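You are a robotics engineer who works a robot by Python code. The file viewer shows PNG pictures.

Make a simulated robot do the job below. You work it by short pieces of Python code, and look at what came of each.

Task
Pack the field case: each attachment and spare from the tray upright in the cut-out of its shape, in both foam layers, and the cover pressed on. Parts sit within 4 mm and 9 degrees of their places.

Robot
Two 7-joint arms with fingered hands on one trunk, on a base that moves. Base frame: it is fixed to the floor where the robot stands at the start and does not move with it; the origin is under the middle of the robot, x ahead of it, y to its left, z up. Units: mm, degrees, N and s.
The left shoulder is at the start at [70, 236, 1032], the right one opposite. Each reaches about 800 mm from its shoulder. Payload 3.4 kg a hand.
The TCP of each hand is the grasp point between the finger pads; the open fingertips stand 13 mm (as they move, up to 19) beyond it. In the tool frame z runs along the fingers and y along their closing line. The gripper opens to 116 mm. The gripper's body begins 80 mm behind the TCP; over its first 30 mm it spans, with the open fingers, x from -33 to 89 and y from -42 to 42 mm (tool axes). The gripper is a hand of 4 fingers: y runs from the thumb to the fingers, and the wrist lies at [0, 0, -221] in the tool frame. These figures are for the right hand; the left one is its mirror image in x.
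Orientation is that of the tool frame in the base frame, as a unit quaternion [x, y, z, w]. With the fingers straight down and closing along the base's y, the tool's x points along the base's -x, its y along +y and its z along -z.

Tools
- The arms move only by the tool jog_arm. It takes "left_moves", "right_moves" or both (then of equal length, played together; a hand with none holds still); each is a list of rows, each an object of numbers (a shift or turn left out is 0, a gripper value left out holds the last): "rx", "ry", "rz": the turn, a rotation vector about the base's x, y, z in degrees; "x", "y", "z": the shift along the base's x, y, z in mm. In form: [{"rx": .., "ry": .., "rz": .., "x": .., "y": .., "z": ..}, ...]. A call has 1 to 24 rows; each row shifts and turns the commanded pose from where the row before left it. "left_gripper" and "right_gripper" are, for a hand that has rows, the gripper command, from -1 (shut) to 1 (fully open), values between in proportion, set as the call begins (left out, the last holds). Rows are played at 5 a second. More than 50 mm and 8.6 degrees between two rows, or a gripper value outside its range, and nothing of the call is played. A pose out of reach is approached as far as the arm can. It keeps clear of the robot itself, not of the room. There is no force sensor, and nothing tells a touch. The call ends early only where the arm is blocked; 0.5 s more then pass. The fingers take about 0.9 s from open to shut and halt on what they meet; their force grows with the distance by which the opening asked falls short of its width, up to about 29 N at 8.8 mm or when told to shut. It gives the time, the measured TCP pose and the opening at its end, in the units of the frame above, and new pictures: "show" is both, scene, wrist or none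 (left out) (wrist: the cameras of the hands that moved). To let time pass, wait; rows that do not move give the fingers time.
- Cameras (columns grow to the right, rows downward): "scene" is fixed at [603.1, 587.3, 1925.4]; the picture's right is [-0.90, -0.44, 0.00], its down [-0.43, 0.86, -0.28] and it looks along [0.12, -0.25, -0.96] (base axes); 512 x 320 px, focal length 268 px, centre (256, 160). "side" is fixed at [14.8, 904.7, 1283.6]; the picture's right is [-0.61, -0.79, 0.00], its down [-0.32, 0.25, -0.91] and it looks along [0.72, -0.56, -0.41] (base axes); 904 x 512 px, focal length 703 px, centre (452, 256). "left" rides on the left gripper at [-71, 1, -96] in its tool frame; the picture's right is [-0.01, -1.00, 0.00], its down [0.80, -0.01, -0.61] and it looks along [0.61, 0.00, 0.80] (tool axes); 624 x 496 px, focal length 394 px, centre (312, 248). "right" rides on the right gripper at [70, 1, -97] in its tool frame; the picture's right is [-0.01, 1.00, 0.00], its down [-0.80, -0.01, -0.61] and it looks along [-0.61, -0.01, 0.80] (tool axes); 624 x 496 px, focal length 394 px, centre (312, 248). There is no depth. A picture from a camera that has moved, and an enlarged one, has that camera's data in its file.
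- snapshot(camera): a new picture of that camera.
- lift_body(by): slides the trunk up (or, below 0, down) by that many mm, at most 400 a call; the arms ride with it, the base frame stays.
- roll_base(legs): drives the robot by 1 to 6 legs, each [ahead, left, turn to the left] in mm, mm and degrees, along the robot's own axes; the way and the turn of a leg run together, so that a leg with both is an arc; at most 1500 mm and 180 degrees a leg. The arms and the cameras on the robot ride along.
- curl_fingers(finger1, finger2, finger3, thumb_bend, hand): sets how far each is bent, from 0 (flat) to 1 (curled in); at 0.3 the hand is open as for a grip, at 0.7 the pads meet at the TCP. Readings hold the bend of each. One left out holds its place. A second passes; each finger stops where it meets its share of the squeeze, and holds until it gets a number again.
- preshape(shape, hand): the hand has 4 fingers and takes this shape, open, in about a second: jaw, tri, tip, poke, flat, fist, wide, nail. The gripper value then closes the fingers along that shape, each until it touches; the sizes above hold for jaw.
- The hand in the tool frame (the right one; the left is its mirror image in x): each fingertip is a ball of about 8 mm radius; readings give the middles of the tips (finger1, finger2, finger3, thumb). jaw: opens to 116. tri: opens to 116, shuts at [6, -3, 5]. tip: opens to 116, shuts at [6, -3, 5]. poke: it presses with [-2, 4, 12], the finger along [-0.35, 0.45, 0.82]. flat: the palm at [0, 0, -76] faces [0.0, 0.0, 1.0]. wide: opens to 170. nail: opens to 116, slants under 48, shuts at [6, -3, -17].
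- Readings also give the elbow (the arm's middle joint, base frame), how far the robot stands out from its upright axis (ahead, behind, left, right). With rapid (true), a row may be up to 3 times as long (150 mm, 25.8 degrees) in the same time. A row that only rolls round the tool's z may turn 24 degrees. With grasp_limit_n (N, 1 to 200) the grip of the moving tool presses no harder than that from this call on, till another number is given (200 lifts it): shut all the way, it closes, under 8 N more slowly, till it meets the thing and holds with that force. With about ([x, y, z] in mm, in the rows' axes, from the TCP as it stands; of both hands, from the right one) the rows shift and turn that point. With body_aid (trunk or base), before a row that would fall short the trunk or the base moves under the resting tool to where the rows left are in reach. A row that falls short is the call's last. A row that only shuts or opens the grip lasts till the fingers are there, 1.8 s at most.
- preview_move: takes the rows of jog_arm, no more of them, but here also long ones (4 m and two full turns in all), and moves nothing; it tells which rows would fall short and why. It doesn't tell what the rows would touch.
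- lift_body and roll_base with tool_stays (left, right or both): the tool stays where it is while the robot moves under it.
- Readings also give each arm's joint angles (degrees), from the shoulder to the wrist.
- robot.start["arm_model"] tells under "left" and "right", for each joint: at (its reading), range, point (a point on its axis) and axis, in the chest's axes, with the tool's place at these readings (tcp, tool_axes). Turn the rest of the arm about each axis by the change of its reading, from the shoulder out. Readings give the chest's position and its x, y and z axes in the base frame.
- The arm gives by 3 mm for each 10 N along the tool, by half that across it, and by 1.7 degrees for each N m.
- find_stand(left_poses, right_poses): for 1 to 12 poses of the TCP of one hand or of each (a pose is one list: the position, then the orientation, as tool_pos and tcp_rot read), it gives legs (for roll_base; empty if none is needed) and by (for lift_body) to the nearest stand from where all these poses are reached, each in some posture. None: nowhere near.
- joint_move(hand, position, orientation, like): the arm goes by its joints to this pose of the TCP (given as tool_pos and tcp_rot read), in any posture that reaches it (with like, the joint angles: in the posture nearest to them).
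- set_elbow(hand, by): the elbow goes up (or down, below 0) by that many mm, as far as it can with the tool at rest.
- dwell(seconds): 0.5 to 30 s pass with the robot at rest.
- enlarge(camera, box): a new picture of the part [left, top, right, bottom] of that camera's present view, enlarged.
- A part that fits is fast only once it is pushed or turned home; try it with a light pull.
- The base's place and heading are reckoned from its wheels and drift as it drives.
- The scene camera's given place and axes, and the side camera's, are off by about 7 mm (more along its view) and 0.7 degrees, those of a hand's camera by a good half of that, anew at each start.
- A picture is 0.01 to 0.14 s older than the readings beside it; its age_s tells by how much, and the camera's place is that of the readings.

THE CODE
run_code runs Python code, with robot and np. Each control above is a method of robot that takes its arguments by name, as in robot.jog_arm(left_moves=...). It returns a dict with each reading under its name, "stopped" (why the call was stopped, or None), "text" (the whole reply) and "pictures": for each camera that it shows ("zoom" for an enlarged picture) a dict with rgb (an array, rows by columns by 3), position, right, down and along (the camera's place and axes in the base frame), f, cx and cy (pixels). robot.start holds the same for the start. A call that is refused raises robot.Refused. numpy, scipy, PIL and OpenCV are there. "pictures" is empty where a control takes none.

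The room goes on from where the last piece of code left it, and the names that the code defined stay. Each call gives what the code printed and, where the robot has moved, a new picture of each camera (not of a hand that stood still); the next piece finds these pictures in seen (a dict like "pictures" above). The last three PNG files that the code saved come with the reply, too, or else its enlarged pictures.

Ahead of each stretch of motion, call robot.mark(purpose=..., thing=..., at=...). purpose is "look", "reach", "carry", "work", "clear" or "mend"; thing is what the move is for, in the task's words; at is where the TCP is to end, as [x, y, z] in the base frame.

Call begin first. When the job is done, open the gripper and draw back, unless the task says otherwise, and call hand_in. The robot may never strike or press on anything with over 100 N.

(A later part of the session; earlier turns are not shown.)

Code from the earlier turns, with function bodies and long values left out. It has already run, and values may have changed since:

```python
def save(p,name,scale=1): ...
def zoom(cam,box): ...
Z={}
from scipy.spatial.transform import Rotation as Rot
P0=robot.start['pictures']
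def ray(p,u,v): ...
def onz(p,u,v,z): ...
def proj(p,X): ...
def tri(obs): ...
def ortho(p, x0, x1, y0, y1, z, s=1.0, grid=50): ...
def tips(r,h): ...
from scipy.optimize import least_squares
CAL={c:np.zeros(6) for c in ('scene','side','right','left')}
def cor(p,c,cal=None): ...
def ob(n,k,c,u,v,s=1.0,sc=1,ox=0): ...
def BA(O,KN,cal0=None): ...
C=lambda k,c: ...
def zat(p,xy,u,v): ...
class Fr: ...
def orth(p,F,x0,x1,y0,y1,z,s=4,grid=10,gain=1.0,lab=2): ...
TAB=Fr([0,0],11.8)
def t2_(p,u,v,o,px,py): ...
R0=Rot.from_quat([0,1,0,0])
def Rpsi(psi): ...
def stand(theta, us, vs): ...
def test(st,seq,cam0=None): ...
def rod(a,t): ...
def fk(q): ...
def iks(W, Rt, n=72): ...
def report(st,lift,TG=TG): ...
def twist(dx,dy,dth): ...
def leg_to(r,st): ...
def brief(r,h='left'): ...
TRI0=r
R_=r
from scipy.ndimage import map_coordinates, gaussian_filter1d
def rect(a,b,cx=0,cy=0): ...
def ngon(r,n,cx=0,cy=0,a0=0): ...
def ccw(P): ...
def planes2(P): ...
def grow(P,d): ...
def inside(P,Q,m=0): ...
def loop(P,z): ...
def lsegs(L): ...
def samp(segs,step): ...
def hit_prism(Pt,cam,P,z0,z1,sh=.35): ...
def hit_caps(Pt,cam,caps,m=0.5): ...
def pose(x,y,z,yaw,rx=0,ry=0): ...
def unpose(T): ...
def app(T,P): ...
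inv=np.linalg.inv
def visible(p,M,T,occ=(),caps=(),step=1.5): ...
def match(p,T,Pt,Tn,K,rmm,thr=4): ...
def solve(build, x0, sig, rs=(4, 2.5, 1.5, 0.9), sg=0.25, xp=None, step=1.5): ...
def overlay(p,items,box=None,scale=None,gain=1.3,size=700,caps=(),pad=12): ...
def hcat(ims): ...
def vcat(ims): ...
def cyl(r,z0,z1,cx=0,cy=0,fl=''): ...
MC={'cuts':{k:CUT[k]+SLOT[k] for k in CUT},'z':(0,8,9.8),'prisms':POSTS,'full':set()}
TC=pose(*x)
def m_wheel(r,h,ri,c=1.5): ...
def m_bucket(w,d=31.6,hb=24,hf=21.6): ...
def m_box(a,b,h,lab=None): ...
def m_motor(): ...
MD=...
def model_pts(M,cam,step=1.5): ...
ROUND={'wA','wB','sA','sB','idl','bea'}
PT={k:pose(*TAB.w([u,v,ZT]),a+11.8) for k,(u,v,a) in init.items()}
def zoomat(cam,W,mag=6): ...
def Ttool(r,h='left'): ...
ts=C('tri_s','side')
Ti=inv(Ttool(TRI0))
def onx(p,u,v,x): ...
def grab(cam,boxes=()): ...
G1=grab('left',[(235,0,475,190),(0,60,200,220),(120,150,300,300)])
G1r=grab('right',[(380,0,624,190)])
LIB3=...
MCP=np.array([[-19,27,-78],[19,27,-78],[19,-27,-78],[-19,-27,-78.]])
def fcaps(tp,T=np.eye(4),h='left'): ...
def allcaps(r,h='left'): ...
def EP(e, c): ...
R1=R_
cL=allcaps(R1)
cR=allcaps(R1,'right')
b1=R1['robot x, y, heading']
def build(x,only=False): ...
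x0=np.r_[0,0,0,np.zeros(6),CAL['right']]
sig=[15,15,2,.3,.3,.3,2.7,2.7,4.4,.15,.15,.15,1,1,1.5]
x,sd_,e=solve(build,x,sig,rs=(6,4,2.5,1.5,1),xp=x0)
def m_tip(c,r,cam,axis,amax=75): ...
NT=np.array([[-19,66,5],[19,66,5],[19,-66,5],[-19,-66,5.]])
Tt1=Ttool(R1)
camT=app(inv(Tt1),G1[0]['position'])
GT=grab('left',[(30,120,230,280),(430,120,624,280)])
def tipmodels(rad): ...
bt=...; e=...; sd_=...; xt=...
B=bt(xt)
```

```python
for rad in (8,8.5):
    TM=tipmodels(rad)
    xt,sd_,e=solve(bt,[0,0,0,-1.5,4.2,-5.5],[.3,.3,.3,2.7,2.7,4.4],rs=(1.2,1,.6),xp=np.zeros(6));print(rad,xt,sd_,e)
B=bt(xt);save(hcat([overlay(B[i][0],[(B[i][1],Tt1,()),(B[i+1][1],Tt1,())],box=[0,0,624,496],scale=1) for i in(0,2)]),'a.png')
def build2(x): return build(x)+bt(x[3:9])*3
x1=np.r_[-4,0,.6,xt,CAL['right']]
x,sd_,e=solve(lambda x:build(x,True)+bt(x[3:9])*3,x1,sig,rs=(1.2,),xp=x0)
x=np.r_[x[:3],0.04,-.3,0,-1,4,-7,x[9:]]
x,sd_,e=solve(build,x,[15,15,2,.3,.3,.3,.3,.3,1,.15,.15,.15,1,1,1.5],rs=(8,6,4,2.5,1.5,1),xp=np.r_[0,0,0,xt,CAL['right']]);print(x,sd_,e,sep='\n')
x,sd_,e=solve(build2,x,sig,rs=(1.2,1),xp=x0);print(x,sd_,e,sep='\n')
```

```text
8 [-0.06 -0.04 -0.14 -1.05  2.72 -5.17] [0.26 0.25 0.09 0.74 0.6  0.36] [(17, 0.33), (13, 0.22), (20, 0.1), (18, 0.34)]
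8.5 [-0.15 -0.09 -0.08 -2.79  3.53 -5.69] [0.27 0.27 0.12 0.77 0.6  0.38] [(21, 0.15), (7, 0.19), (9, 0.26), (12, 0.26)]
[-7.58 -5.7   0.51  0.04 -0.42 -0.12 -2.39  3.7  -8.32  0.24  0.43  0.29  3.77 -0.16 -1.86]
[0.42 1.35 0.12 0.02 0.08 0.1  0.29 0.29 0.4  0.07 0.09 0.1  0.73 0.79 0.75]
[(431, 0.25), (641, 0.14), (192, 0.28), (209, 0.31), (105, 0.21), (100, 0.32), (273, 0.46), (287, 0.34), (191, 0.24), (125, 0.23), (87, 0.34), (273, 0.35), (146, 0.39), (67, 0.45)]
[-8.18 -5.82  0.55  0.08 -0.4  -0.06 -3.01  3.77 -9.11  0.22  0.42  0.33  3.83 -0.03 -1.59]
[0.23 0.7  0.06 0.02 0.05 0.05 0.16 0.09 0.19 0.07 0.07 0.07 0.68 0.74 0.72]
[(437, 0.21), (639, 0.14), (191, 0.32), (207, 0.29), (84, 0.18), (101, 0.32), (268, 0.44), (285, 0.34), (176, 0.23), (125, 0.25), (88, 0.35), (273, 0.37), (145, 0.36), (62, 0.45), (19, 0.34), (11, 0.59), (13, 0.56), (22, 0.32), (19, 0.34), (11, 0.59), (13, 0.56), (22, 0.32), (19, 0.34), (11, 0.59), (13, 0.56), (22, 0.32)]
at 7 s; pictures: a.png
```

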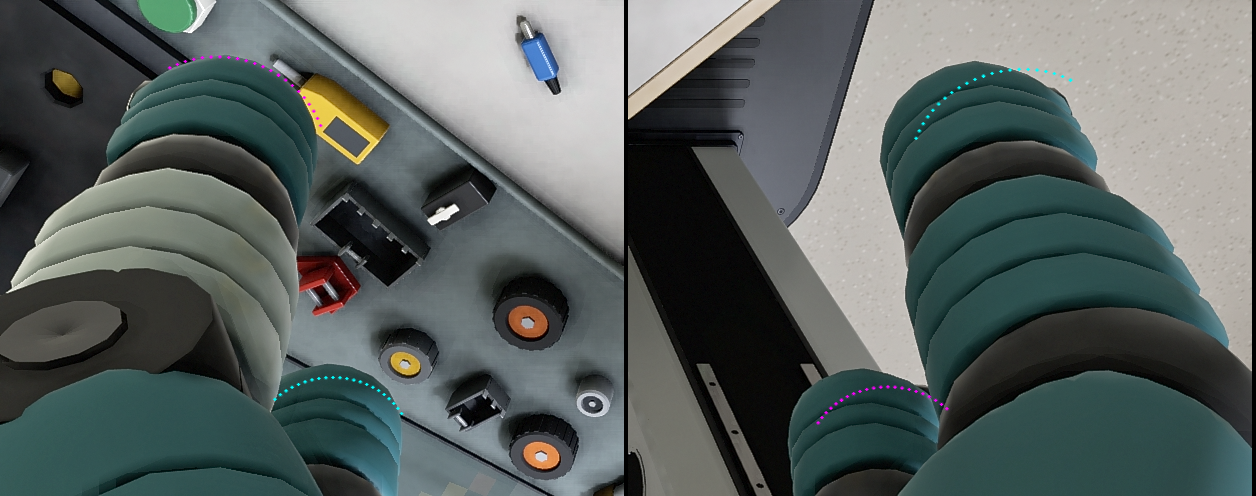

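```python
SIL=[(1,0,[(160,76),(190,60),(228,56),(262,61),(290,80),(310,108)]),(1,1,[(282,385),(305,368),(335,364),(365,370),(388,388),(398,410)]),
(2,3,[(888,115),(908,85),(940,66),(975,61),(1012,66),(1045,82)]),(2,2,[(790,412),(800,390),(825,373),(858,368),(890,374),(915,388)])]
def ftip(x,rad):
    r=[]
    for g,i,pts in SIL:
        p=cor(GT[g],'left',{'left':x});c=app(Tt1,NT[i])
        for u,v in pts:
            o,d=ray(p,u-(628 if g==2 else 0),v);r.append(np.linalg.norm(np.cross(c-o,d))-rad)
    return np.array(r)
s=least_squares(lambda x:np.r_[ftip(x[:6],x[6])/.4,x[:6]/[.3,.3,.3,2.7,2.7,4.4],(x[6]-8)/.6],[0,0,0,-1,4,-7,8]);print(s.x,ftip(s.x[:6],s.x[6]).round(1))
xt=s.x[:6]
x,sd_,e=solve(build,np.r_[-5,-2,.6,0.04,-.45,0,xt[3:],CAL['right']],[15,15,2,.3,.3,.3,.6,.6,1,.15,.15,.15,1,1,1.5],rs=(8,6,4,2.5,1.5,1),xp=np.r_[0,0,0,xt,CAL['right']]);print(x,sd_,e,sep='\n')
```

```text
[-0.3  -0.04  0.23 -1.2   5.59 -9.6   7.91] [-0.1 -0.2 -0.3  0.1  0.  -0.1 -0.1  0.2  0.1  0.2  0.  -0.4 -0.1  0.1 -0.  -0.3 -0.2  0.2 -0.1  0.3  0.2  0.   0.1  0.3]
[-5.29 -4.2   0.57  0.09 -0.4  -0.03 -0.11  5.02 -8.32  0.27  0.28  0.26  2.28 -0.1  -3.19]
[0.64 1.37 0.12 0.02 0.08 0.1  0.55 0.52 0.47 0.07 0.09 0.11 0.76 0.8  0.78]
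[(435, 0.21), (643, 0.13), (190, 0.33), (203, 0.29), (138, 0.17), (95, 0.33), (271, 0.45), (285, 0.34), (191, 0.26), (125, 0.23), (85, 0.37), (273, 0.37), (147, 0.37), (95, 0.45)]
at 7 s; pictures: none, as the robot has not moved
```

```python
CAL['left']=x[3:9].copy();CAL['right']=x[9:15].copy();E=EP(x[:3],b1)
LIB4=r'''
def Rcam(az,tilt=(0,0)):  # az: direction of the hand camera from the TCP (odometry frame, deg); tilt: rotation vector about x,y
    return Rot.from_rotvec(np.radians([tilt[0],tilt[1],0]))*Rot.from_euler('z',az,degrees=True)*R0
def split(R,near):
    z=R.apply([0,0,1]);ax=np.cross([0,0,-1],z);s=np.linalg.norm(ax);t=ax/s*np.degrees(np.arcsin(s)) if s>1e-9 else np.zeros(3)
    az=(Rot.from_rotvec(np.radians(-t))*R*R0.inv()).as_euler('zyx',degrees=True)[0]
    return near+(az-near+180)%360-180,t[:2]
def state(r=None,h='left'):
    r=r or R_;az,t=split(Rot.from_quat(r[h+'_tcp_rot']),AZ[h]);AZ[h]=az;return np.r_[r[h+'_tool_pos'],az,t]
def T_of(s):
    T=np.eye(4);T[:3,:3]=Rcam(s[3],s[4:6]).as_matrix();T[:3,3]=s[:3];return T
def s_of(T,near):
    az,t=split(Rot.from_matrix(T[:3,:3]),near);return np.r_[T[:3,3],az,t]
def path(wps,blend=35,vmax=46,v0=14,v1=7,acc=14,wmax=8.2):
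    W=[np.r_[w,np.zeros(6-len(w))] for w in wps];sc_=np.array([1,1,1,vmax/wmax,vmax/wmax,vmax/wmax])
    ln=lambda d:max(np.linalg.norm(d[:3]),np.linalg.norm((d*sc_)[3:]))
    W=[W[0]]+[w for a,w in zip(W[:-1],W[1:]) if ln(w-a)>1e-3]
    if len(W)<2:return [W[0],W[0]]
    D=[W[0]]
    for i in range(1,len(W)-1):
        a,b,c=W[i-1:i+2];bi=blend[i-1] if np.ndim(blend) else blend;p=b+(a-b)*min(.5,bi/ln(a-b));q=b+(c-b)*min(.5,bi/ln(c-b))
        D+=[(1-t)**2*p+2*t*(1-t)*b+t*t*q for t in np.linspace(0,1,9)]
    D=np.array(D+[W[-1]]);s=np.r_[0,np.cumsum([ln(d) for d in np.diff(D,axis=0)])];L=s[-1]
    n=1
    while True:
        i=np.arange(n);v=np.minimum(np.minimum(v0+acc*i,v1+acc*.75*(n-1-i)),vmax)
        if v.sum()>=L:break
        n+=1
    u=np.r_[0,np.cumsum(v)]*L/v.sum()
    return list(np.array([np.interp(u,s,D[:,k]) for k in range(6)]).T)
def rows_of(Ss):
    o=[]
    for a,b in zip(Ss[:-1],Ss[1:]):
        w=(Rcam(b[3],b[4:])*Rcam(a[3],a[4:]).inv()).as_rotvec(degrees=True);d=b[:3]-a[:3]
        o.append({k:round(float(v),3) for k,v in zip(('x','y','z','rx','ry','rz'),[*d,*w])})
    return o
def gval(gap): return float(np.clip(2*gap/116-1,-1,1))
def check(rows,rrows=None):
    bad=[]
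    if len(rows)>24:
        k=int(np.ceil(len(rows)/24));rr=[]
        for i in range(0,len(rows),k): rr.append({a:sum(r.get(a,0) for r in rows[i:i+k]) for a in rows[0]})
        rows=rr
    t=robot.preview_move(left_moves=rows,**({'right_moves':rrows} if rrows else {}))['text']
    return t.split('\n')[0] if 'short' in t else ''
def play(rows,gap=None,force=None,**kw):
    global R_
    for i in range(0,len(rows),24):
        a=dict(left_moves=rows[i:i+24],**kw)
        if i==0 and gap is not None:a['left_gripper']=gval(gap)
        if i==0 and force is not None:a['grasp_limit_n']=force
        R_=robot.jog_arm(**a)
        if R_['stopped']: brief(R_);raise RuntimeError('stopped: '+str(R_['stopped']))
    state();return R_
def go(wps,gap=None,force=None,pre=0,post=0,must=True,**kw):
    Ss=path([state()]+list(wps),**kw);rows=rows_of(Ss);t=check(rows)
    if t:
        print('PREVIEW:',t)
        if must: raise RuntimeError('not played')
    r=play([{'z':0}]*pre+rows+[{'z':0}]*post,gap,force);e=state()-Ss[-1]
    print('  rows',len(rows),'err',e.round(1),'gap',r['left_finger_gap'],'q',np.round(r['left_joint angles']).astype(int),'elbz',round(r['left_elbow'][2]),'chest',round(r['chest position'][2]));return r
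'''
open('lib4.py','w').write(LIB4);exec(LIB4);AZ={'left':-34,'right':-34}
np.set_printoptions(precision=2,suppress=True,linewidth=170)
s0=state();print(s0)
wA=app(inv(E),PT['wA'][:3,3]);print(wA)
Ss=path([s0,[wA[0]-6,wA[1],990,12]],vmax=48);rows=rows_of(Ss);print(len(rows))
rb=Fr(b1[:2],b1[2]);sr=state(h='right');tr=np.r_[rb.w([330,-330,1200]),sr[3]-35,0,0]
n=len(rows);u=(1-np.cos(np.linspace(0,np.pi,n+1)))/2;u=.6*u+.4*np.linspace(0,1,n+1);rr=rows_of([sr+(tr-sr)*t for t in u])
print(robot.preview_move(left_moves=rows,right_moves=rr)['text'])
```

```text
[ 834.9    -0.3  1353.    -33.46   -0.04    0.25]
[658.41 381.21 802.75]
15
left hand would fall short: row 12, 13, 14 (row 12: joint 2 at its end (1 is at the shoulder); short by 5.0 mm and 0.0 degrees; another posture of the arm reaches the last pose; with body_aid the robot looks for a place from which the rows are in reach)
left fingertips at the last pose, as now bent (base frame): [[654.0, 451.0, 986.0], [617.0, 444.0, 986.0], [644.0, 314.0, 986.0], [681.0, 322.0, 986.0]]
right fingertips at the last pose, as now bent (base frame): [[400.0, -484.0, 1196.0], [414.0, -519.0, 1196.0], [291.0, -568.0, 1196.0], [277.0, -532.0, 1196.0]]
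at 7 s; pictures: scene, side
```

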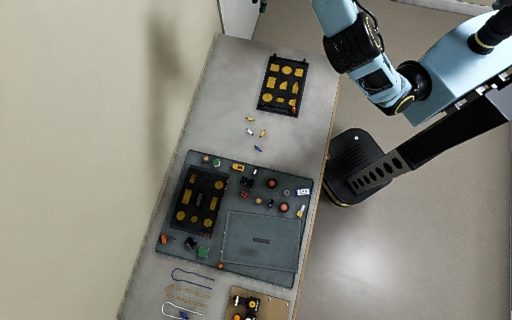

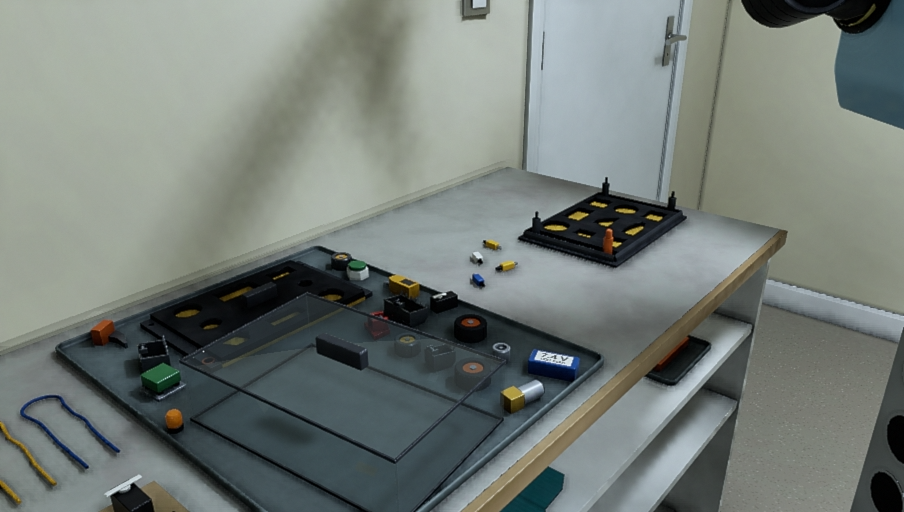

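```python
def Tchest(r=None):
    r=r or R_;T=np.eye(4);T[:3,:3]=np.array(r['chest axes']).T;T[:3,3]=r['chest position'];return T
def postures(s,r=None,n=36):
    T=inv(Tchest(r))@T_of(np.r_[s,np.zeros(6-len(s))]);U,_,Vt=np.linalg.svd(T[:3,:3]);return [x for x in iks(app(T,[0,0,-221.4]),U@Vt,n) if x[3]>0 and x[1][1]<90 and x[1][5]>0]
for s in ([652,381,990,12],[658,381,820,12],[*app(inv(E)@TC,[0,-80,60]),12]):
    print(s)
    for ph,q,el,m in postures(s):
        if 0<=ph<=100:print('  ',ph,q.round(),round(m))
```

```text
[652, 381, 990, 12]
   60.0 [ -57.   26.   83.  115. -114.  109.  -85.] 6
[658, 381, 820, 12]
   20.0 [ -16.    9.   78.  100. -162.  104. -117.] 2
   30.0 [ -24.   11.   73.  100. -154.  101. -110.] 10
   40.0 [ -31.   13.   69.  100. -146.   98. -104.] 17
   50.0 [ -39.   16.   65.  100. -138.   93.  -98.] 22
   60.0 [ -46.   20.   61.  100. -131.   88.  -93.] 20
   70.0 [ -54.   24.   58.  100. -125.   82.  -89.] 12
   80.0 [ -61.   29.   55.  100. -119.   76.  -85.] 5
[np.float64(822.1690661363522), np.float64(-144.834890639682), np.float64(868.3581167157156), 12]
   20.0 [  27.   15.  -13.   84. -160.  107.  -33.] 4
   30.0 [  30.   21.  -21.   84. -151.  104.  -27.] 11
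   40.0 [  33.   27.  -30.   84. -142.  101.  -22.] 14
   50.0 [  37.   33.  -39.   84. -134.   97.  -17.] 18
   60.0 [  43.   38.  -50.   84. -126.   92.  -13.] 23
   70.0 [  51.   42.  -62.   84. -118.   86.   -9.] 29
   80.0 [  60.   45.  -75.   84. -110.   81.   -7.] 34
   90.0 [  70.   46.  -89.   84. -103.   75.   -5.] 40
   100.0 [  80.   45. -103.   84.  -96.   68.   -4.] 44
at 7 s; pictures: none, as the robot has not moved
```

```python
s=np.array([655,381,965,12,0,0.]);ps=postures(s,n=72);best=max([p for p in ps if 30<=p[0]<=90],key=lambda p:p[3]);print(best[0],best[1],best[3])
robot.mark(purpose='reach',thing='big spare wheel on the tray',at=[658,381,822])
R_=robot.joint_move(hand='left',position=[float(v) for v in s[:3]],orientation=[float(v) for v in Rcam(12).as_quat()],like=[float(v) for v in best[1]]);brief(R_);print(state())
VIEWS=[]
def look(mag=None,W=None):
    p=robot.snapshot(camera='left')['pictures']['left'];p['_f']=255*(p['rgb'].astype(np.float32)/255)**.75;p['r']=R_;p['caps']=allcaps(R_);return p
V2=look()
```

```text
60.0 [ -55.31   25.04   79.36  113.98 -117.    106.48  -86.51] 8.52400766229374
t 10.8 stop None tcp [655.6 380.3 964.9] gap 116.0 q [ -58.   26.   79.  114. -115.  105.  -85.] elb [ 361.  319. 1121.] base [260.3, -68.8, -33.9] chest z 1251.1
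[655.6  380.3  964.9   11.82  -0.1   -0.13]
at 11 s; pictures: scene, left, side
```

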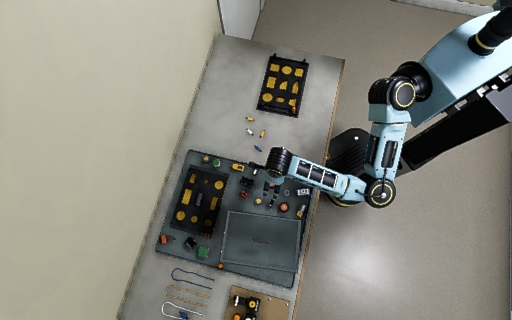

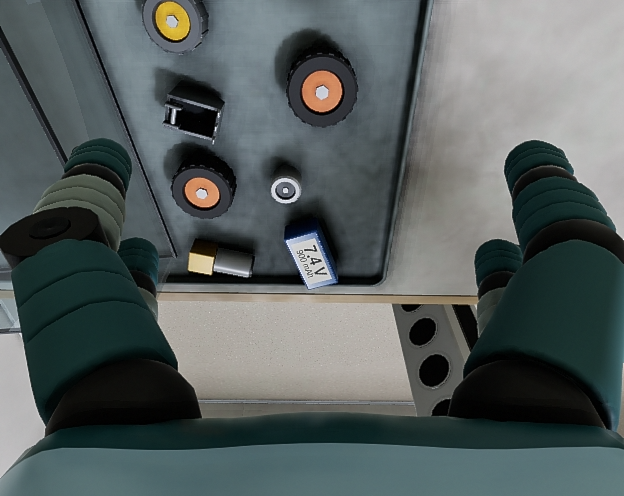

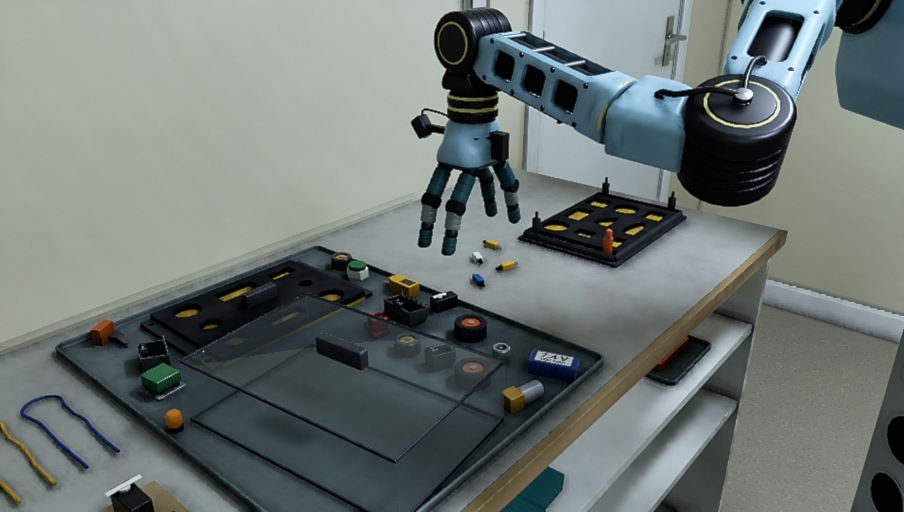

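```python
LIB5=r'''
def solve(build,x0,sig,rs=(4,2.5,1.5,.9),sg=.25,xp=None,step=1.5,extra=None,w=.5):
    x=np.array(x0,float);xp=x.copy() if xp is None else np.array(xp,float);sig=np.array(sig,float)
    for rmm in rs:
        cs_=[match(p,T,*visible(p,M,T,occ,caps,step),rmm) for p,M,T,occ,caps in build(x)]
        def res(x): return [np.sum((proj(b[0],app(b[2],c[0]))-c[2])*c[1],1)*c[3] for b,c in zip(build(x),cs_)]
        def f(x):
            out=[]
            for e,c in zip(res(x),cs_):
                s_=np.maximum(max(sg,rmm/4),c[3]*.5);e=e/s_;out.append(np.sign(e)*np.sqrt(np.log1p(e*e))*w)
            return np.concatenate(out+[(x-xp)/sig]+([extra(x)] if extra else []))
        s=least_squares(f,x,x_scale=np.minimum(sig,1),max_nfev=15);x=s.x
    e=res(x);sd=np.sqrt(np.diag(np.linalg.inv(s.jac.T@s.jac)))
    return x,sd,[(len(a),round(float(np.median(np.abs(a))),2) if len(a) else None) for a in e]
def addview(pics,items,ep=0): VIEWS.append(dict(pics=pics,items=items,ep=ep,caps=pics[0]['caps']))
def calib(rs=(2.5,1.5,1)):
    global E
    ne=len(EPS);o=6+4*ne
    def b(x):
        out=[]
        for i,v in enumerate(VIEWS):
            Ei=inv(EP(x[6+4*v['ep']:10+4*v['ep']],EPS[v['ep']][1]));ps=[cor(p,'left',{'left':x[:6]+x[o+6*i:o+6*i+6]}) for p in v['pics']]
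            out+=[(ps[j],M,Ei@T,occ if not occ else [(m,Ei@t) for m,t in occ],v['caps']) for j,M,T,occ in v['items']]
        return out
    x0=np.r_[CAL['left'],np.concatenate([e[0] for e in EPS]),np.zeros(6*len(VIEWS))];xp=np.zeros(len(x0))
    sig=np.r_[.3,.3,.3,2.7,2.7,6,np.tile([15,15,2,2],ne),np.tile([.1,.1,.1,.4,.4,.4],len(VIEWS))]
    x,sd,e=solve(b,x0,sig,rs=rs,xp=xp,step=2.5,extra=lambda x:ftip(x[:6],8)/1.2)
    CAL['left']=x[:6].copy()
    for i in range(ne):EPS[i][0]=x[6+4*i:10+4*i].copy()
    E=EP(*EPS[-1]);print('cal',x[:6],'sd',sd[:6]);print('epochs',[e[0] for e in EPS]);print('noise',x[o:].reshape(-1,6));print(e)
'''
open('lib5.py','w').write(LIB5);exec(LIB5)
EPS=[[np.array([-5.3,-4.2,.57,0]),b1]]
for p in G1:p['caps']=cL
addview(G1[1:],[(0,MC,TC.copy(),())]+[(1,MD[k],PT[k].copy(),()) for k in('sA','hex')]+[(2,MD[k],PT[k].copy(),()) for k in('wA','wB','sB','idl','bat','mot')])
addview([V2],[(0,MD[k],PT[k].copy(),()) for k in('wA','wB','sB','idl','bat','mot','nb')])
calib(rs=(5,3,2,1.2))
wA=app(inv(E),PT['wA'][:3,3]);print(wA)
# left goes down; right draws back beside the body
s0=state();Ss=path([s0,[wA[0]-6,wA[1],862,12]],vmax=16,v0=8,acc=5,v1=5);rows=rows_of(Ss);n=len(rows)
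sr=state(h='right');u=(1-np.cos(np.linspace(0,np.pi,n+1)))/2;u=.5*u+.5*np.linspace(0,1,n+1);rr=rows_of([sr+(tr-sr)*t for t in u])
print(n,max(np.linalg.norm([r['x'],r['y'],r['z']]) for r in rr))
```

```text
cal [  0.05  -0.44  -0.06  -0.45   6.04 -10.58] sd [0.08 0.11 0.1  0.56 0.37 0.78]
epochs [array([-6.62, -3.07,  0.59, -2.08])]
noise [[ 0.08  0.05  0.06  0.51 -0.61 -0.55]
 [ 0.03 -0.17 -0.11 -0.94  0.08  0.24]]
[(309, 0.24), (116, 0.37), (117, 0.28), (188, 0.52), (181, 0.36), (105, 0.27), (120, 0.18), (162, 0.37), (85, 0.34), (180, 0.29), (192, 0.38), (79, 0.21), (105, 0.26), (136, 0.71), (101, 0.4), (63, 0.2)]
[659.88 379.94 804.83]
9 56.378353558790636
at 11 s; pictures: none, as the robot has not moved
```

```python
Ss=path([s0,[wA[0]-6,wA[1],862,12]],vmax=11,v0=6,acc=4,v1=4);rows=rows_of(Ss);n=len(rows)
u=(1-np.cos(np.linspace(0,np.pi,n+1)))/2;u=.5*u+.5*np.linspace(0,1,n+1);rr=rows_of([sr+(tr-sr)*t for t in u])
print(n,max(np.linalg.norm([r['x'],r['y'],r['z']]) for r in rr));t=check(rows,rr);print(t)
if not t:
    R_=robot.jog_arm(left_moves=rows,right_moves=rr,left_gripper=gval(62));brief(R_);brief(R_,'right');print(state()-Ss[-1],R_['left_fingertips'],R_['left_bend'])
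    V3=look();Z['h']=zoomat('side',np.array(R_['left_tool_pos'])+[0,0,25],4);save(Z['h'],'a.png')
```

```text
11 46.17476424411932

t 14.2 stop None tcp [651.7 380.6 861.4] gap 61.1 q [ -51.   21.   65.  106. -127.   93.  -90.] elb [ 358.  293. 1089.] base [260.3, -68.8, -33.9] chest z 1251.1
t 14.2 stop None tcp [ 346.3 -527.3 1200.8] gap 115.7 q [ 144.   84. -111.  124.  114. -114.  -11.] elb [  71. -551. 1288.] base [260.3, -68.8, -33.9] chest z 1251.1
[-2.18  0.66 -0.6  -0.07  0.2   0.25] [[-18.8, 38.8, 5.1], [19.8, 39.5, 5.2], [18.9, -38.8, 5.7], [-18.8, -39.2, 4.9]] [0.49, 0.49, 0.49, 0.49]
at 14 s; pictures: scene, right, left, side, a.png
```

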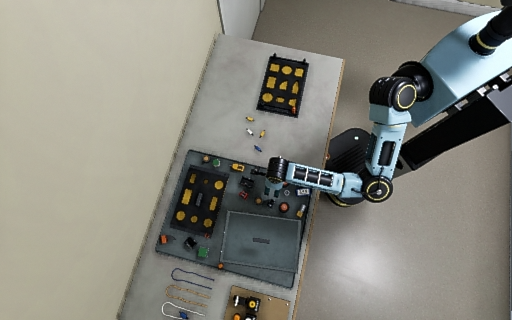

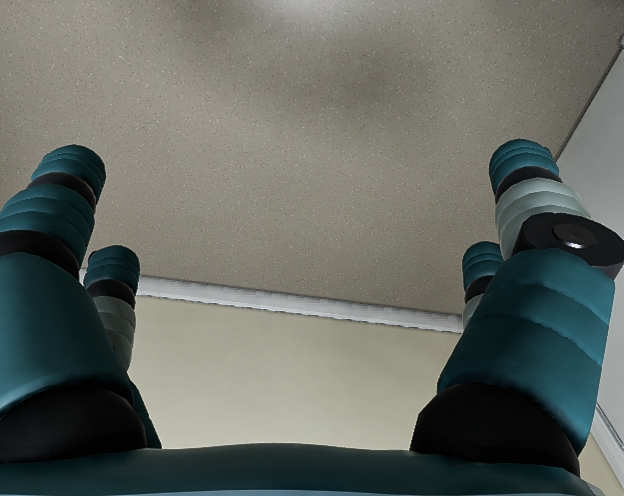

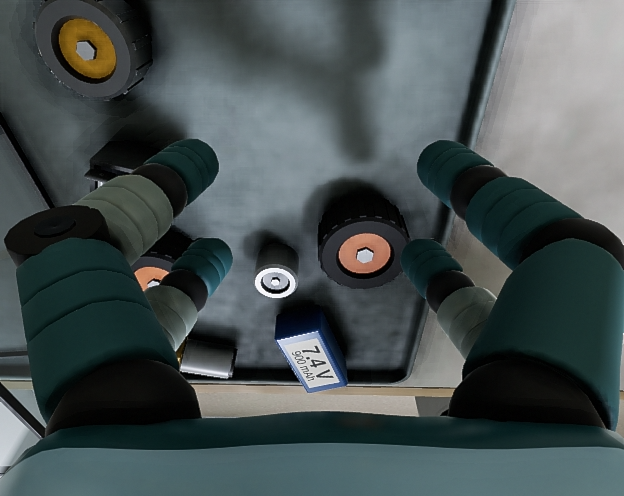

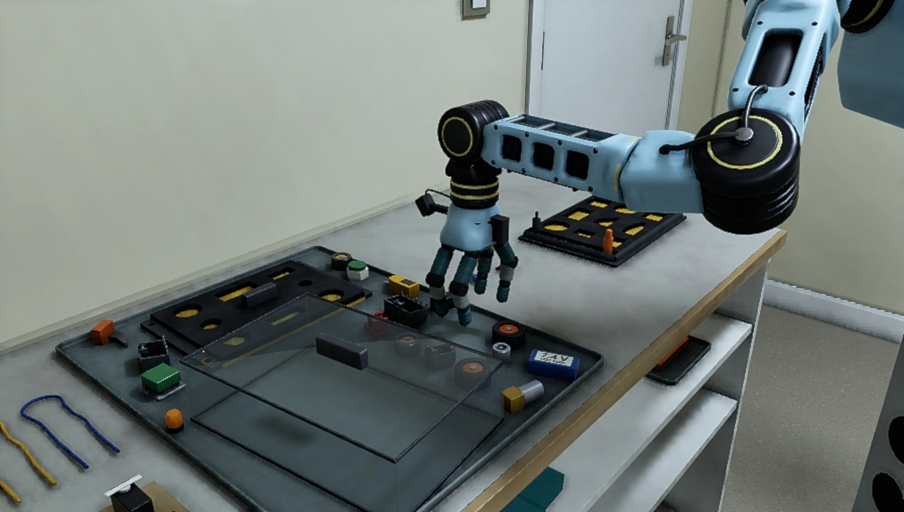

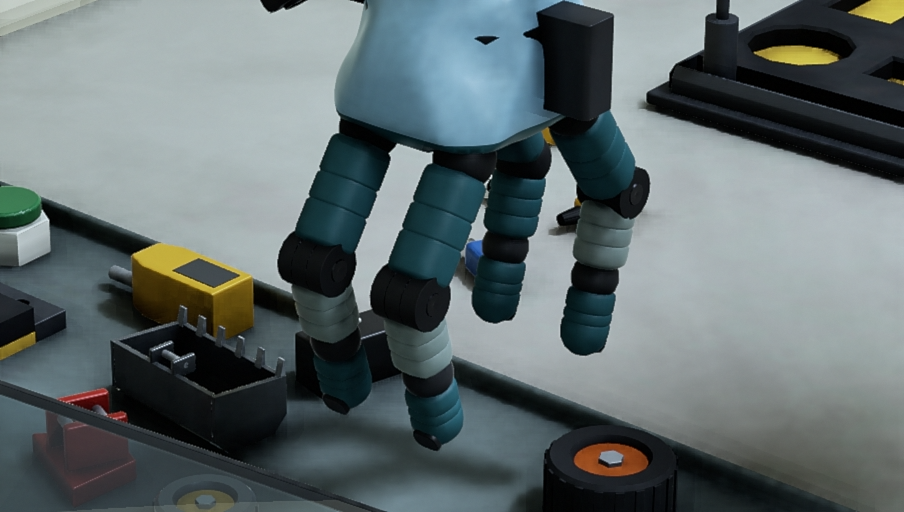

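```python
print(R_['text']);print(rows);print(rr[:3])
Z['n1']=zoomat('side',TAB.w([690,260,810]),3.5);save(Z['n1'],'a.png',1.3)
Z['n2']=zoomat('scene',TAB.w([690,260,810]),5);save(Z['n2'],'b.png',2)
```

```text
clock: 14.2
left_tool_pos: [651.7, 380.6, 861.4]
left_tcp_rot: [-0.104, 0.995, 0.002, -0.002]
left_finger_gap: 61.1
left_shape: tri
left_bend: [0.49, 0.49, 0.49, 0.49]
left_fingertips: [[-18.8, 38.8, 5.1], [19.8, 39.5, 5.2], [18.9, -38.8, 5.7], [-18.8, -39.2, 4.9]]
left_joint angles: [-51.1, 21.1, 65.1, 106.1, -127.0, 92.7, -90.0]
left_elbow: [358.4, 292.9, 1089.4]
right_tool_pos: [346.3, -527.3, 1200.8]
right_tcp_rot: [0.562, 0.827, 0.0, -0.001]
right_finger_gap: 115.7
right_shape: jaw
right_bend: [0.3, 0.3, 0.3, 0.3]
right_fingertips: [[19.3, 66.2, 5.5], [-18.5, 65.3, 4.2], [-19.1, -66.8, 5.0], [19.9, -66.1, 5.7]]
right_joint angles: [144.1, 83.6, -111.4, 123.6, 114.0, -113.5, -11.2]
right_elbow: [71.0, -551.3, 1288.3]
left joints allow a turn about the tool's z of: [90.0, -290.0]
right joints allow a turn about the tool's z of: [180.0, -160.0]
trunk travel left (down, up): [-757.0, 183.0]
robot x, y, heading: [260.3, -68.8, -33.9]
stands out: [393.0, 263.0, 668.0, 571.0]
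chest position: [258.1, -67.0, 1251.1]
chest axes: [[0.8339, -0.5519, -0.0004], [0.5519, 0.8339, -0.0002], [0.0005, -0.0001, 1.0]]
[{'x': -0.1, 'y': -0.021, 'z': -5.994, 'rx': 0.006, 'ry': 0.007, 'rz': 0.01}, {'x': -0.167, 'y': -0.035, 'z': -9.99, 'rx': 0.01, 'ry': 0.012, 'rz': 0.017}, {'x': -0.184, 'y': -0.039, 'z': -10.989, 'rx': 0.011, 'ry': 0.013, 'rz': 0.019}, {'x': -0.184, 'y': -0.039, 'z': -10.989, 'rx': 0.011, 'ry': 0.013, 'rz': 0.019}, {'x': -0.184, 'y': -0.039, 'z': -10.989, 'rx': 0.011, 'ry': 0.013, 'rz': 0.019}, {'x': -0.184, 'y': -0.039, 'z': -10.989, 'rx': 0.011, 'ry': 0.013, 'rz': 0.019}, {'x': -0.184, 'y': -0.039, 'z': -10.989, 'rx': 0.011, 'ry': 0.013, 'rz': 0.019}, {'x': -0.184, 'y': -0.039, 'z': -10.989, 'rx': 0.011, 'ry': 0.013, 'rz': 0.019}, {'x': -0.167, 'y': -0.035, 'z': -9.99, 'rx': 0.01, 'ry': 0.012, 'rz': 0.017}, {'x': -0.117, 'y': -0.025, 'z': -6.993, 'rx': 0.007, 'ry': 0.009, 'rz': 0.012}, {'x': -0.067, 'y': -0.014, 'z': -3.996, 'rx': 0.004, 'ry': 0.005, 'rz': 0.007}]
[{'x': -16.305, 'y': -11.809, 'z': -8.893, 'rx': -0.011, 'ry': -0.01, 'rz': -1.945}, {'x': -22.006, 'y': -15.938, 'z': -12.002, 'rx': -0.014, 'ry': -0.014, 'rz': -2.625}, {'x': -27.004, 'y': -19.558, 'z': -14.728, 'rx': -0.016, 'ry': -0.017, 'rz': -3.222}]
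at 14 s; pictures: a.png, b.png
```

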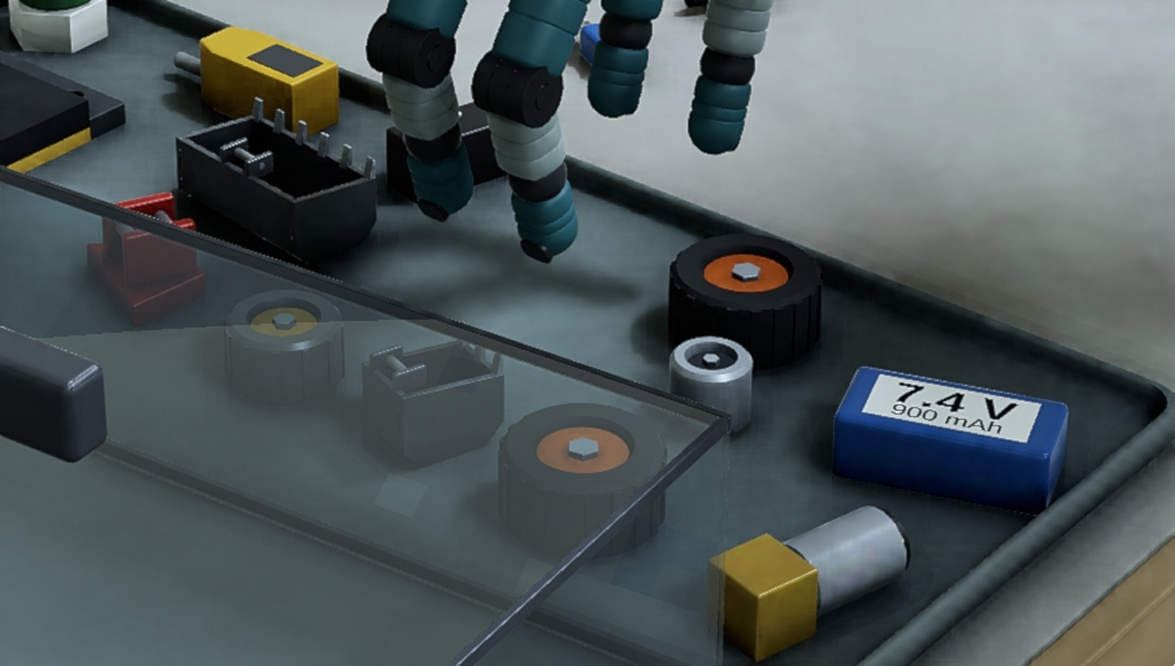

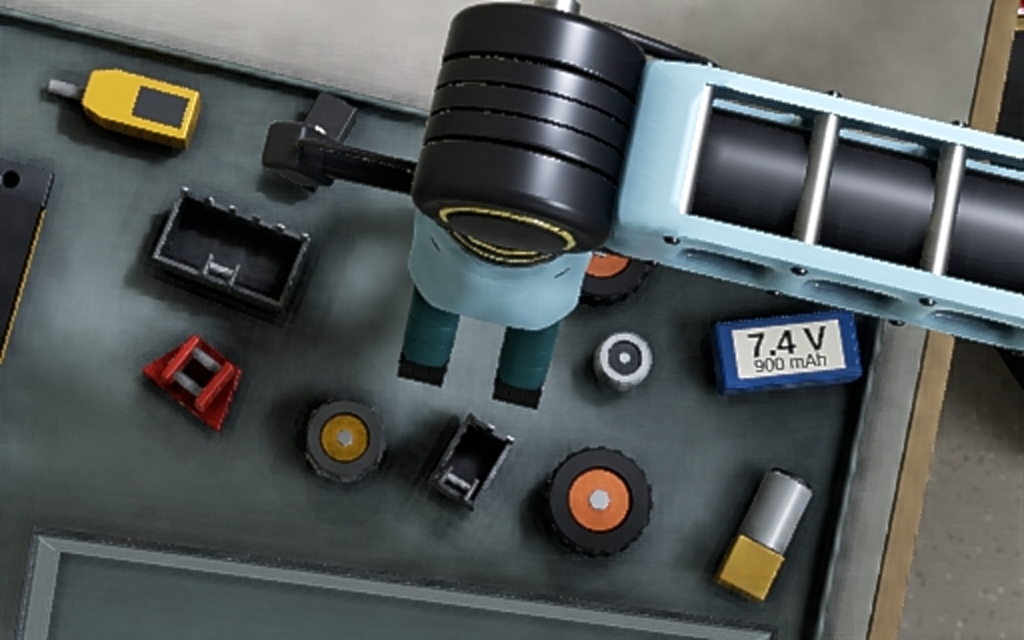

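```python
W=onz(Z['n1'],746/1.3,270/1.3,823.4);print(TAB.l(W))
k='wA';ps=[zoomat('side',W),zoomat('scene',W)]
x,sd_,e=solve(lambda x:[(ps[0],MD[k],pose(*x),[(MD['idl'],PT['idl'])],())],[W[0],W[1],802.75,0],[5,5,.05,.01],rs=(3,2,1.2));print(x,e);PT[k]=pose(*x)
addview([V3],[(0,MD[k],PT[k].copy(),()) for k in('wA','sB','idl','bat')])
calib(rs=(3,2,1.2))
p=cor(V3,'left');save(overlay(p,[(MD[k],inv(E)@PT[k],()) for k in('wA','sB','idl','bat','wB','mot','nb')],caps=V3['caps'],box=[0,0,480,420],scale=2.2),'a.png')
```

```text
[664.59 220.35 823.4 ]
[604.69 352.57 802.75   0.  ] [(235, 0.22)]
cal [  0.16  -0.33  -0.04  -0.92   6.25 -11.03] sd [0.07 0.1  0.1  0.55 0.36 0.77]
epochs [array([-6.87, -2.08,  0.59, -1.96])]
noise [[ 0.01  0.01  0.09  0.67 -0.74 -0.77]
 [-0.02 -0.07 -0.03 -0.46  0.12  0.48]
 [ 0.15 -0.06 -0.11 -0.77 -0.05 -0.13]]
[(303, 0.27), (117, 0.35), (116, 0.29), (188, 0.52), (180, 0.36), (105, 0.28), (121, 0.17), (162, 0.4), (85, 0.34), (182, 0.3), (192, 0.37), (81, 0.18), (104, 0.24), (135, 0.67), (101, 0.37), (62, 0.16), (172, 0.29), (91, 0.21), (116, 0.21), (124, 0.41)]
at 14 s; pictures: a.png
```

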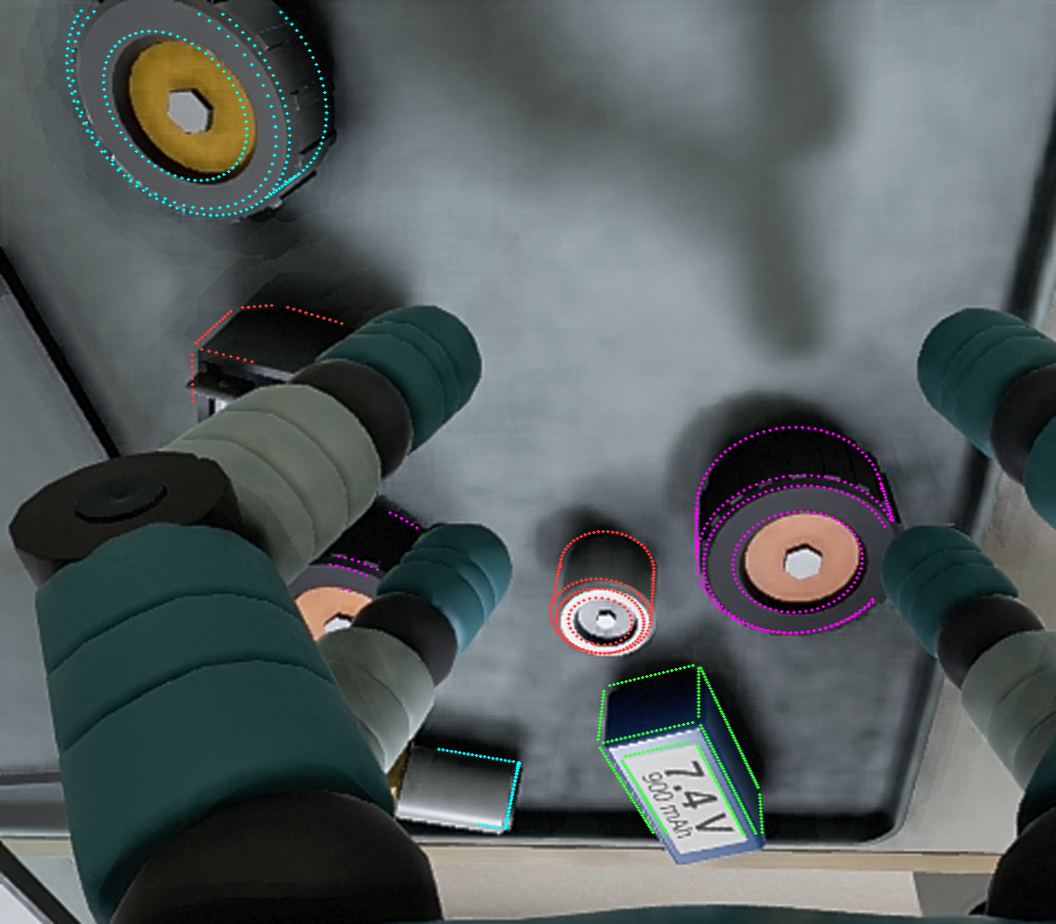

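```python
def freefit(V,ks,useF):
    def b(x):
        p=cor(V,'left',{'left':CAL['left']+x[:6]});p['f']=V['f']*(1+x[6]/100);return [(p,MD[k],inv(E)@PT[k],(),V['caps']) for k in ks]
    x,sd_,e=solve(b,np.zeros(7),[2,2,2,8,8,8,5 if useF else .001],rs=(4,3,2.5,2,1.5,1));print(x,sd_,e);return b(x)
for V,ks in ((V3,('wA','sB','idl','bat','nb','mot','wB')),(V2,('wB','sB','idl','bat','mot','nb'))):
    for uf in(0,1): B=freefit(V,ks,uf)
    if V is V3: save(overlay(B[0][0],[(b[1],b[2],()) for b in B],caps=V3['caps'],box=[0,0,480,420],scale=2.2),'a.png')
```

```text
[ 0.64  0.07  0.13 -1.38  1.6   0.05 -0.  ] [0.1  0.13 0.07 0.45 0.34 0.13 0.  ] [(276, 0.19), (148, 0.25), (123, 0.25), (144, 0.35), (21, 0.09), (36, 0.09), (18, 0.6)]
[ 0.64  0.05  0.07 -1.28  1.6   0.96 -0.65] [0.12 0.14 0.07 0.47 0.38 0.82 0.53] [(275, 0.21), (147, 0.25), (123, 0.25), (143, 0.33), (19, 0.08), (41, 0.11), (20, 0.53)]
[-0.13  0.46  0.23 -3.41 -0.32  0.13 -0.  ] [0.15 0.15 0.1  0.82 0.8  0.24 0.  ] [(309, 0.39), (131, 0.15), (107, 0.27), (215, 0.69), (178, 0.34), (101, 0.14)]
[ 0.02  0.58  0.26 -3.78  0.61  4.47 -2.08] [0.15 0.15 0.1  0.83 0.81 1.12 0.48] [(311, 0.38), (129, 0.18), (107, 0.26), (228, 0.48), (177, 0.32), (101, 0.18)]
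at 14 s; pictures: a.png
```

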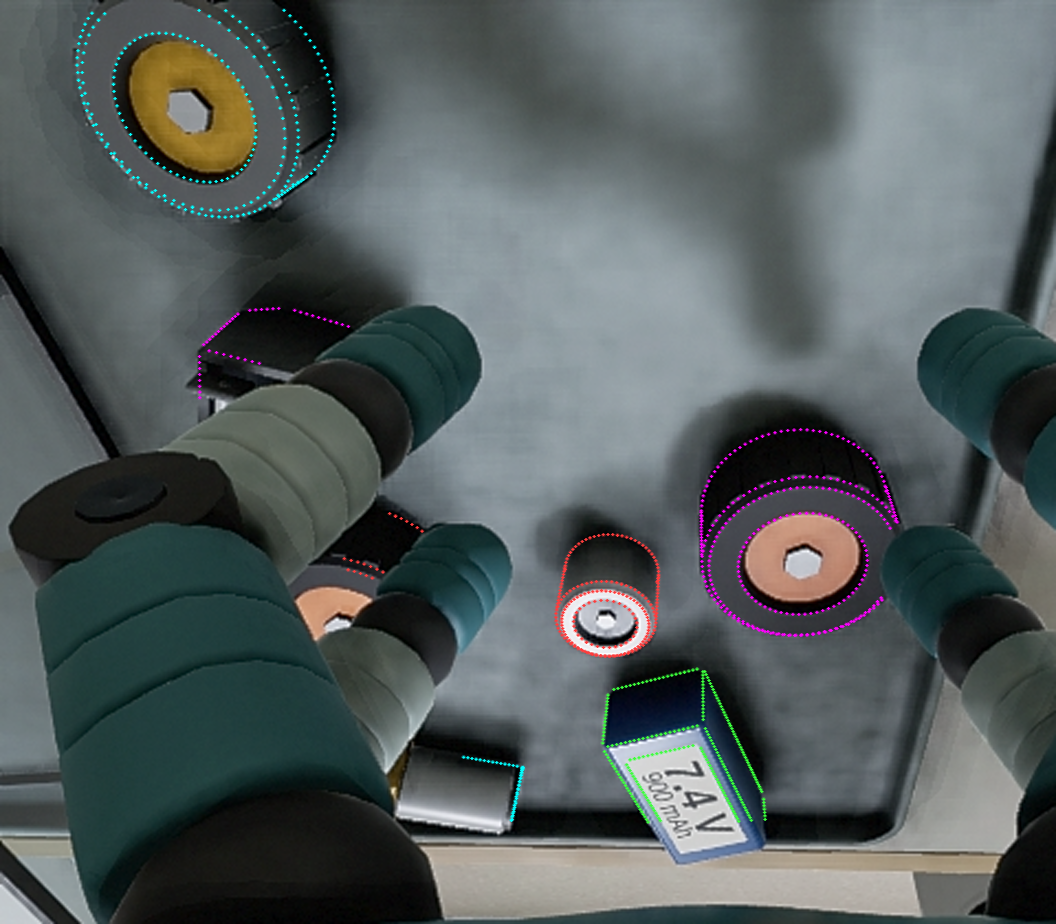

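```python
def edge_line(im,xs,y_of,hw=4):
    g=im.astype(float).mean(2);o=[]
    for x in xs:
        y=int(round(y_of(x)));c=g[y-hw:y+hw+1,x-1:x+2].mean(1);d=np.abs(np.gradient(c));i=np.clip(d.argmax(),1,len(d)-2)
        o.append(y-hw+i+.5*(d[i-1]-d[i+1])/(d[i-1]-2*d[i]+d[i+1]))
    o=np.array(o);c=np.polyfit(xs-xs.mean(),o,2);return c[0]*((xs[-1]-xs[0])/2)**2,np.std(o-np.polyval(c,xs-xs.mean()))
print(edge_line(P0['left']['rgb'],np.arange(10,440,4),lambda x:111-x*111/488,3))
print(edge_line(P0['right']['rgb'],np.arange(120,615,4),lambda x:156.5-(x-107.5)*115.5/512.5,3))
Z['w']=cor(zoom('left',[240,185,420,320]),'left');save(overlay(Z['w'],[(MD[k],inv(E)@PT[k],()) for k in('wA','idl')],box=[0,0,624,496],scale=2,gain=1.6),'a.png')
```

```text
(np.float64(-0.10815268119684592), np.float64(0.3772751861709318))
(np.float64(-0.02270817849156706), np.float64(0.12848736743248157))
at 14 s; pictures: a.png
```

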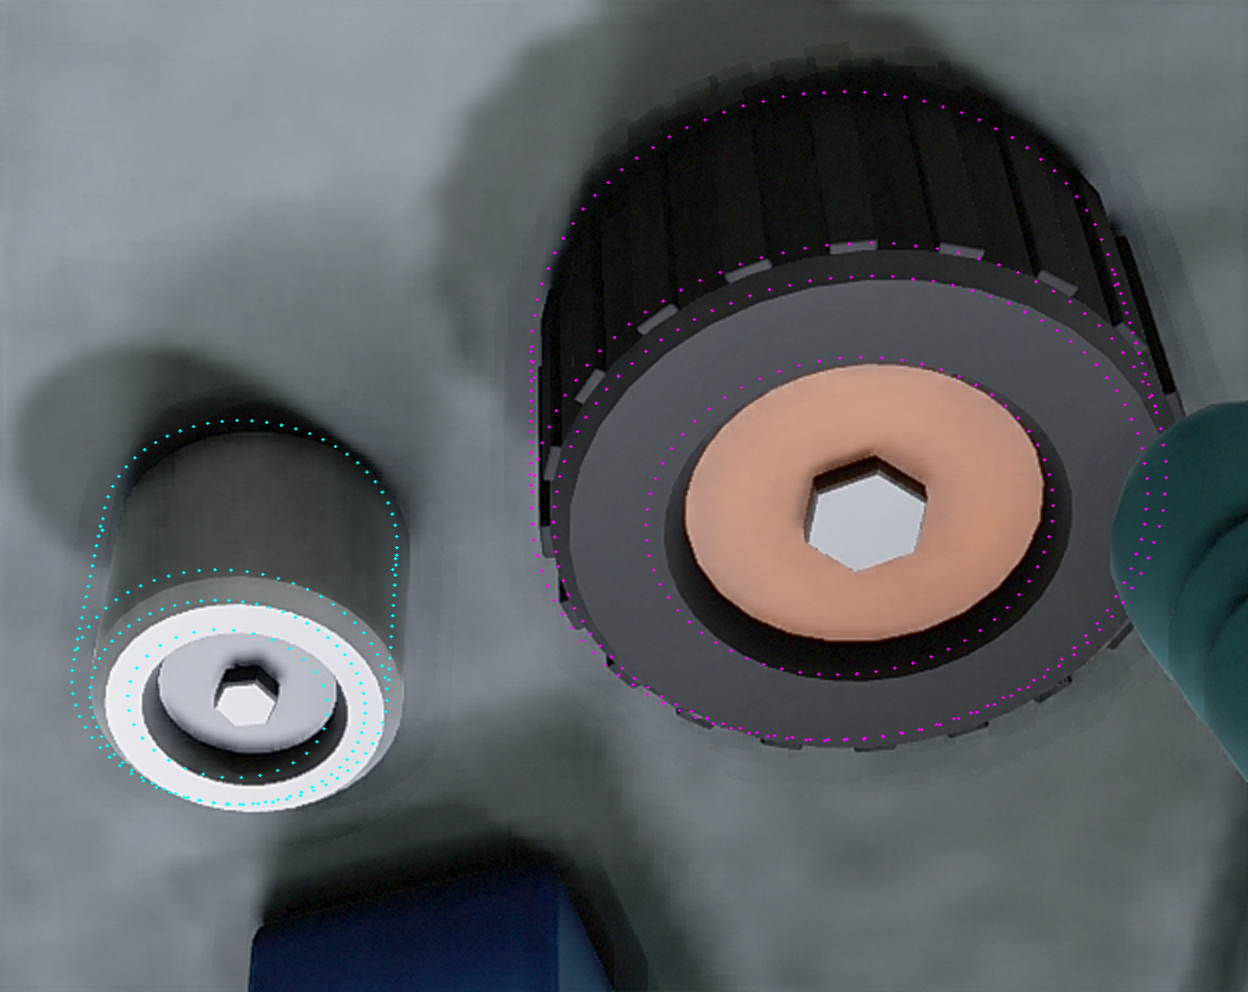

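```python
LIB6=r'''
import itertools
def prep(p):
    if '_f' not in p: p['_f']=255*(p['rgb'].astype(np.float32)/255)**.75
    return p
def coarse(p,M,Tf,x0,grids,occ=(),caps=()):
    # grids: {index: offsets}; linearised search for the best summed edge strength
    prep(p);T=Tf(x0);Pt,Tn,K=visible(p,M,T,occ,caps,1.5)
    W=app(T,Pt);uv=proj(p,W);t=proj(p,app(T,Pt+Tn*.2))-uv;t/=np.linalg.norm(t,axis=1)[:,None]+1e-9;n=np.c_[t[:,1],-t[:,0]]
    idx=list(grids);J=[]
    for i in idx:
        x=x0.copy();x[i]+=.1;J.append(np.sum((proj(p,app(Tf(x),Pt))-uv)*n,1)/.1)
    J=np.array(J);G_=np.array(list(itertools.product(*[grids[i] for i in idx])));D=G_@J;m=np.ceil(np.abs(D).max())+3;s=np.arange(-m,m+.01,.5)
    Q=uv[:,None,:]+s[None,:,None]*n[:,None,:]-.5
    pr=np.stack([sum(map_coordinates(p['_f'][...,c],[Q[...,1]+a*t[:,None,1],Q[...,0]+a*t[:,None,0]],order=1,mode='nearest') for a in(-1.5,0,1.5))/3 for c in range(3)],-1)
    g=gaussian_filter1d(pr,1.6,axis=1,order=1,mode='nearest')*2
    G=np.where(K[:,None]==1,np.maximum(0,(g[...,0]+g[...,1])/2-.5*g[...,2])/3,np.sqrt((g**2).mean(-1)));G=np.sqrt(np.minimum(G,30))
    G=gaussian_filter1d(G,max(.5,.2/np.median(((W-p['position'])@p['along'])/p['f'])*2),axis=1)
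    sc_=G[np.arange(len(Pt))[None,:],np.round((D+m)*2).astype(int)].mean(1);x=x0.copy();x[idx]+=G_[sc_.argmax()];return x
def fit(p,M,T0,sig=(3,3,.5,3,.01,.01),rng=4,ya=0,occ=(),caps=(),more=(),zr=0):
    # pose of one model near T0 (odometry frame); the change is about the model's own origin
    c=T0[:3,3];Tf=lambda x:pose(*(c+x[:3]),*x[3:])@pose(*-c,0)@T0;x=np.zeros(6)
    for r_,st in ((rng,max(.4,rng/12)),(1.5,.3)):
        g={0:np.arange(-r_,r_+.01,st),1:np.arange(-r_,r_+.01,st)}
        if ya:g[3]=np.linspace(-ya,ya,9)*(1 if r_==rng else .3)
        if zr:g[2]=np.linspace(-zr,zr,5)*(1 if r_==rng else .4)
        x=coarse(p,M,Tf,x,g,occ,caps)
    x,sd,e=solve(lambda x:[(p,M,Tf(x),occ,caps)]+[(q,M,Tf(x),occ,caps) for q in more],x,sig,rs=(1,.7,.6),xp=np.zeros(6),sg=.2,step=1.2)
    return Tf(x),x,sd,e
def shot(W=None,half=None):
    # corrected picture of the left camera; enlarged about W (radius half, mm) if given
    p=robot.snapshot(camera='left')['pictures']['left']
    if W is not None:
        q=cor(p,'left');u,v=proj(q,W);h=half*q['f']/((W-q['position'])@q['along']);h=min(max(h,42),247);w=h*624/496
        u=np.clip(u,w,624-w);v=np.clip(v,h,496-h);p=zoom('left',[int(u-w),int(v-h),int(u+w),int(v+h)])
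    prep(p);p['caps']=allcaps(R_);q=cor(p,'left');q['raw']=p;return q
ONTRAY=set(PT)
def occs(k,T): return [(MD[j],inv(E)@PT[j]) for j in PT if j!=k and np.linalg.norm((inv(E)@PT[j])[:3,3]-T[:3,3])<130]
def see_part(k,rng=4):
    T0=inv(E)@PT[k];p=shot(T0[:3,3]+[0,0,12],42);oc=occs(k,T0)
    T,x,sd,e=fit(p,MD[k],T0,(3,3,.4,.01 if k in ROUND else 3,.01,.01),rng,0 if k in ROUND else 3,oc,p['caps'])
    print('part',k,'shift',x[:4],e);save(overlay(p,[(MD[k],T,oc)],caps=p['caps'],box=[0,0,624,496],scale=1.1,gain=1.4),'a.png');return T,p
'''
open('lib6.py','w').write(LIB6);exec(LIB6)
Tw,p=see_part('wA')
robot.mark(purpose='reach',thing='big spare wheel on the tray',at=[float(Tw[0,3]),float(Tw[1,3]),825])
go([[Tw[0,3],Tw[1,3],850,27]],gap=41);print(R_['left_fingertips'])
Tw,p=see_part('wA');print(app(inv(Ttool(R_)),Tw[:3,3]))
```

```text
part wA shift [ 0.19 -1.12  0.65  0.  ] [(258, 0.12)]
  rows 5 err [ 1.8  0.3  0.8 -0.   0.2 -0.3] gap 39.6 q [ -50   10   64  116 -132   93  -76] elbz 1072 chest 1250
[[-19.1, 27.5, 4.8], [18.8, 27.4, 5.5], [19.9, -28.8, 5.2], [-18.9, -28.3, 4.9]]
part wA shift [ 1.73 -2.26  0.61  0.  ] [(266, 0.1)]
[ 1.16 -1.24 45.47]
at 16 s; pictures: scene, left, side, a.png
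```

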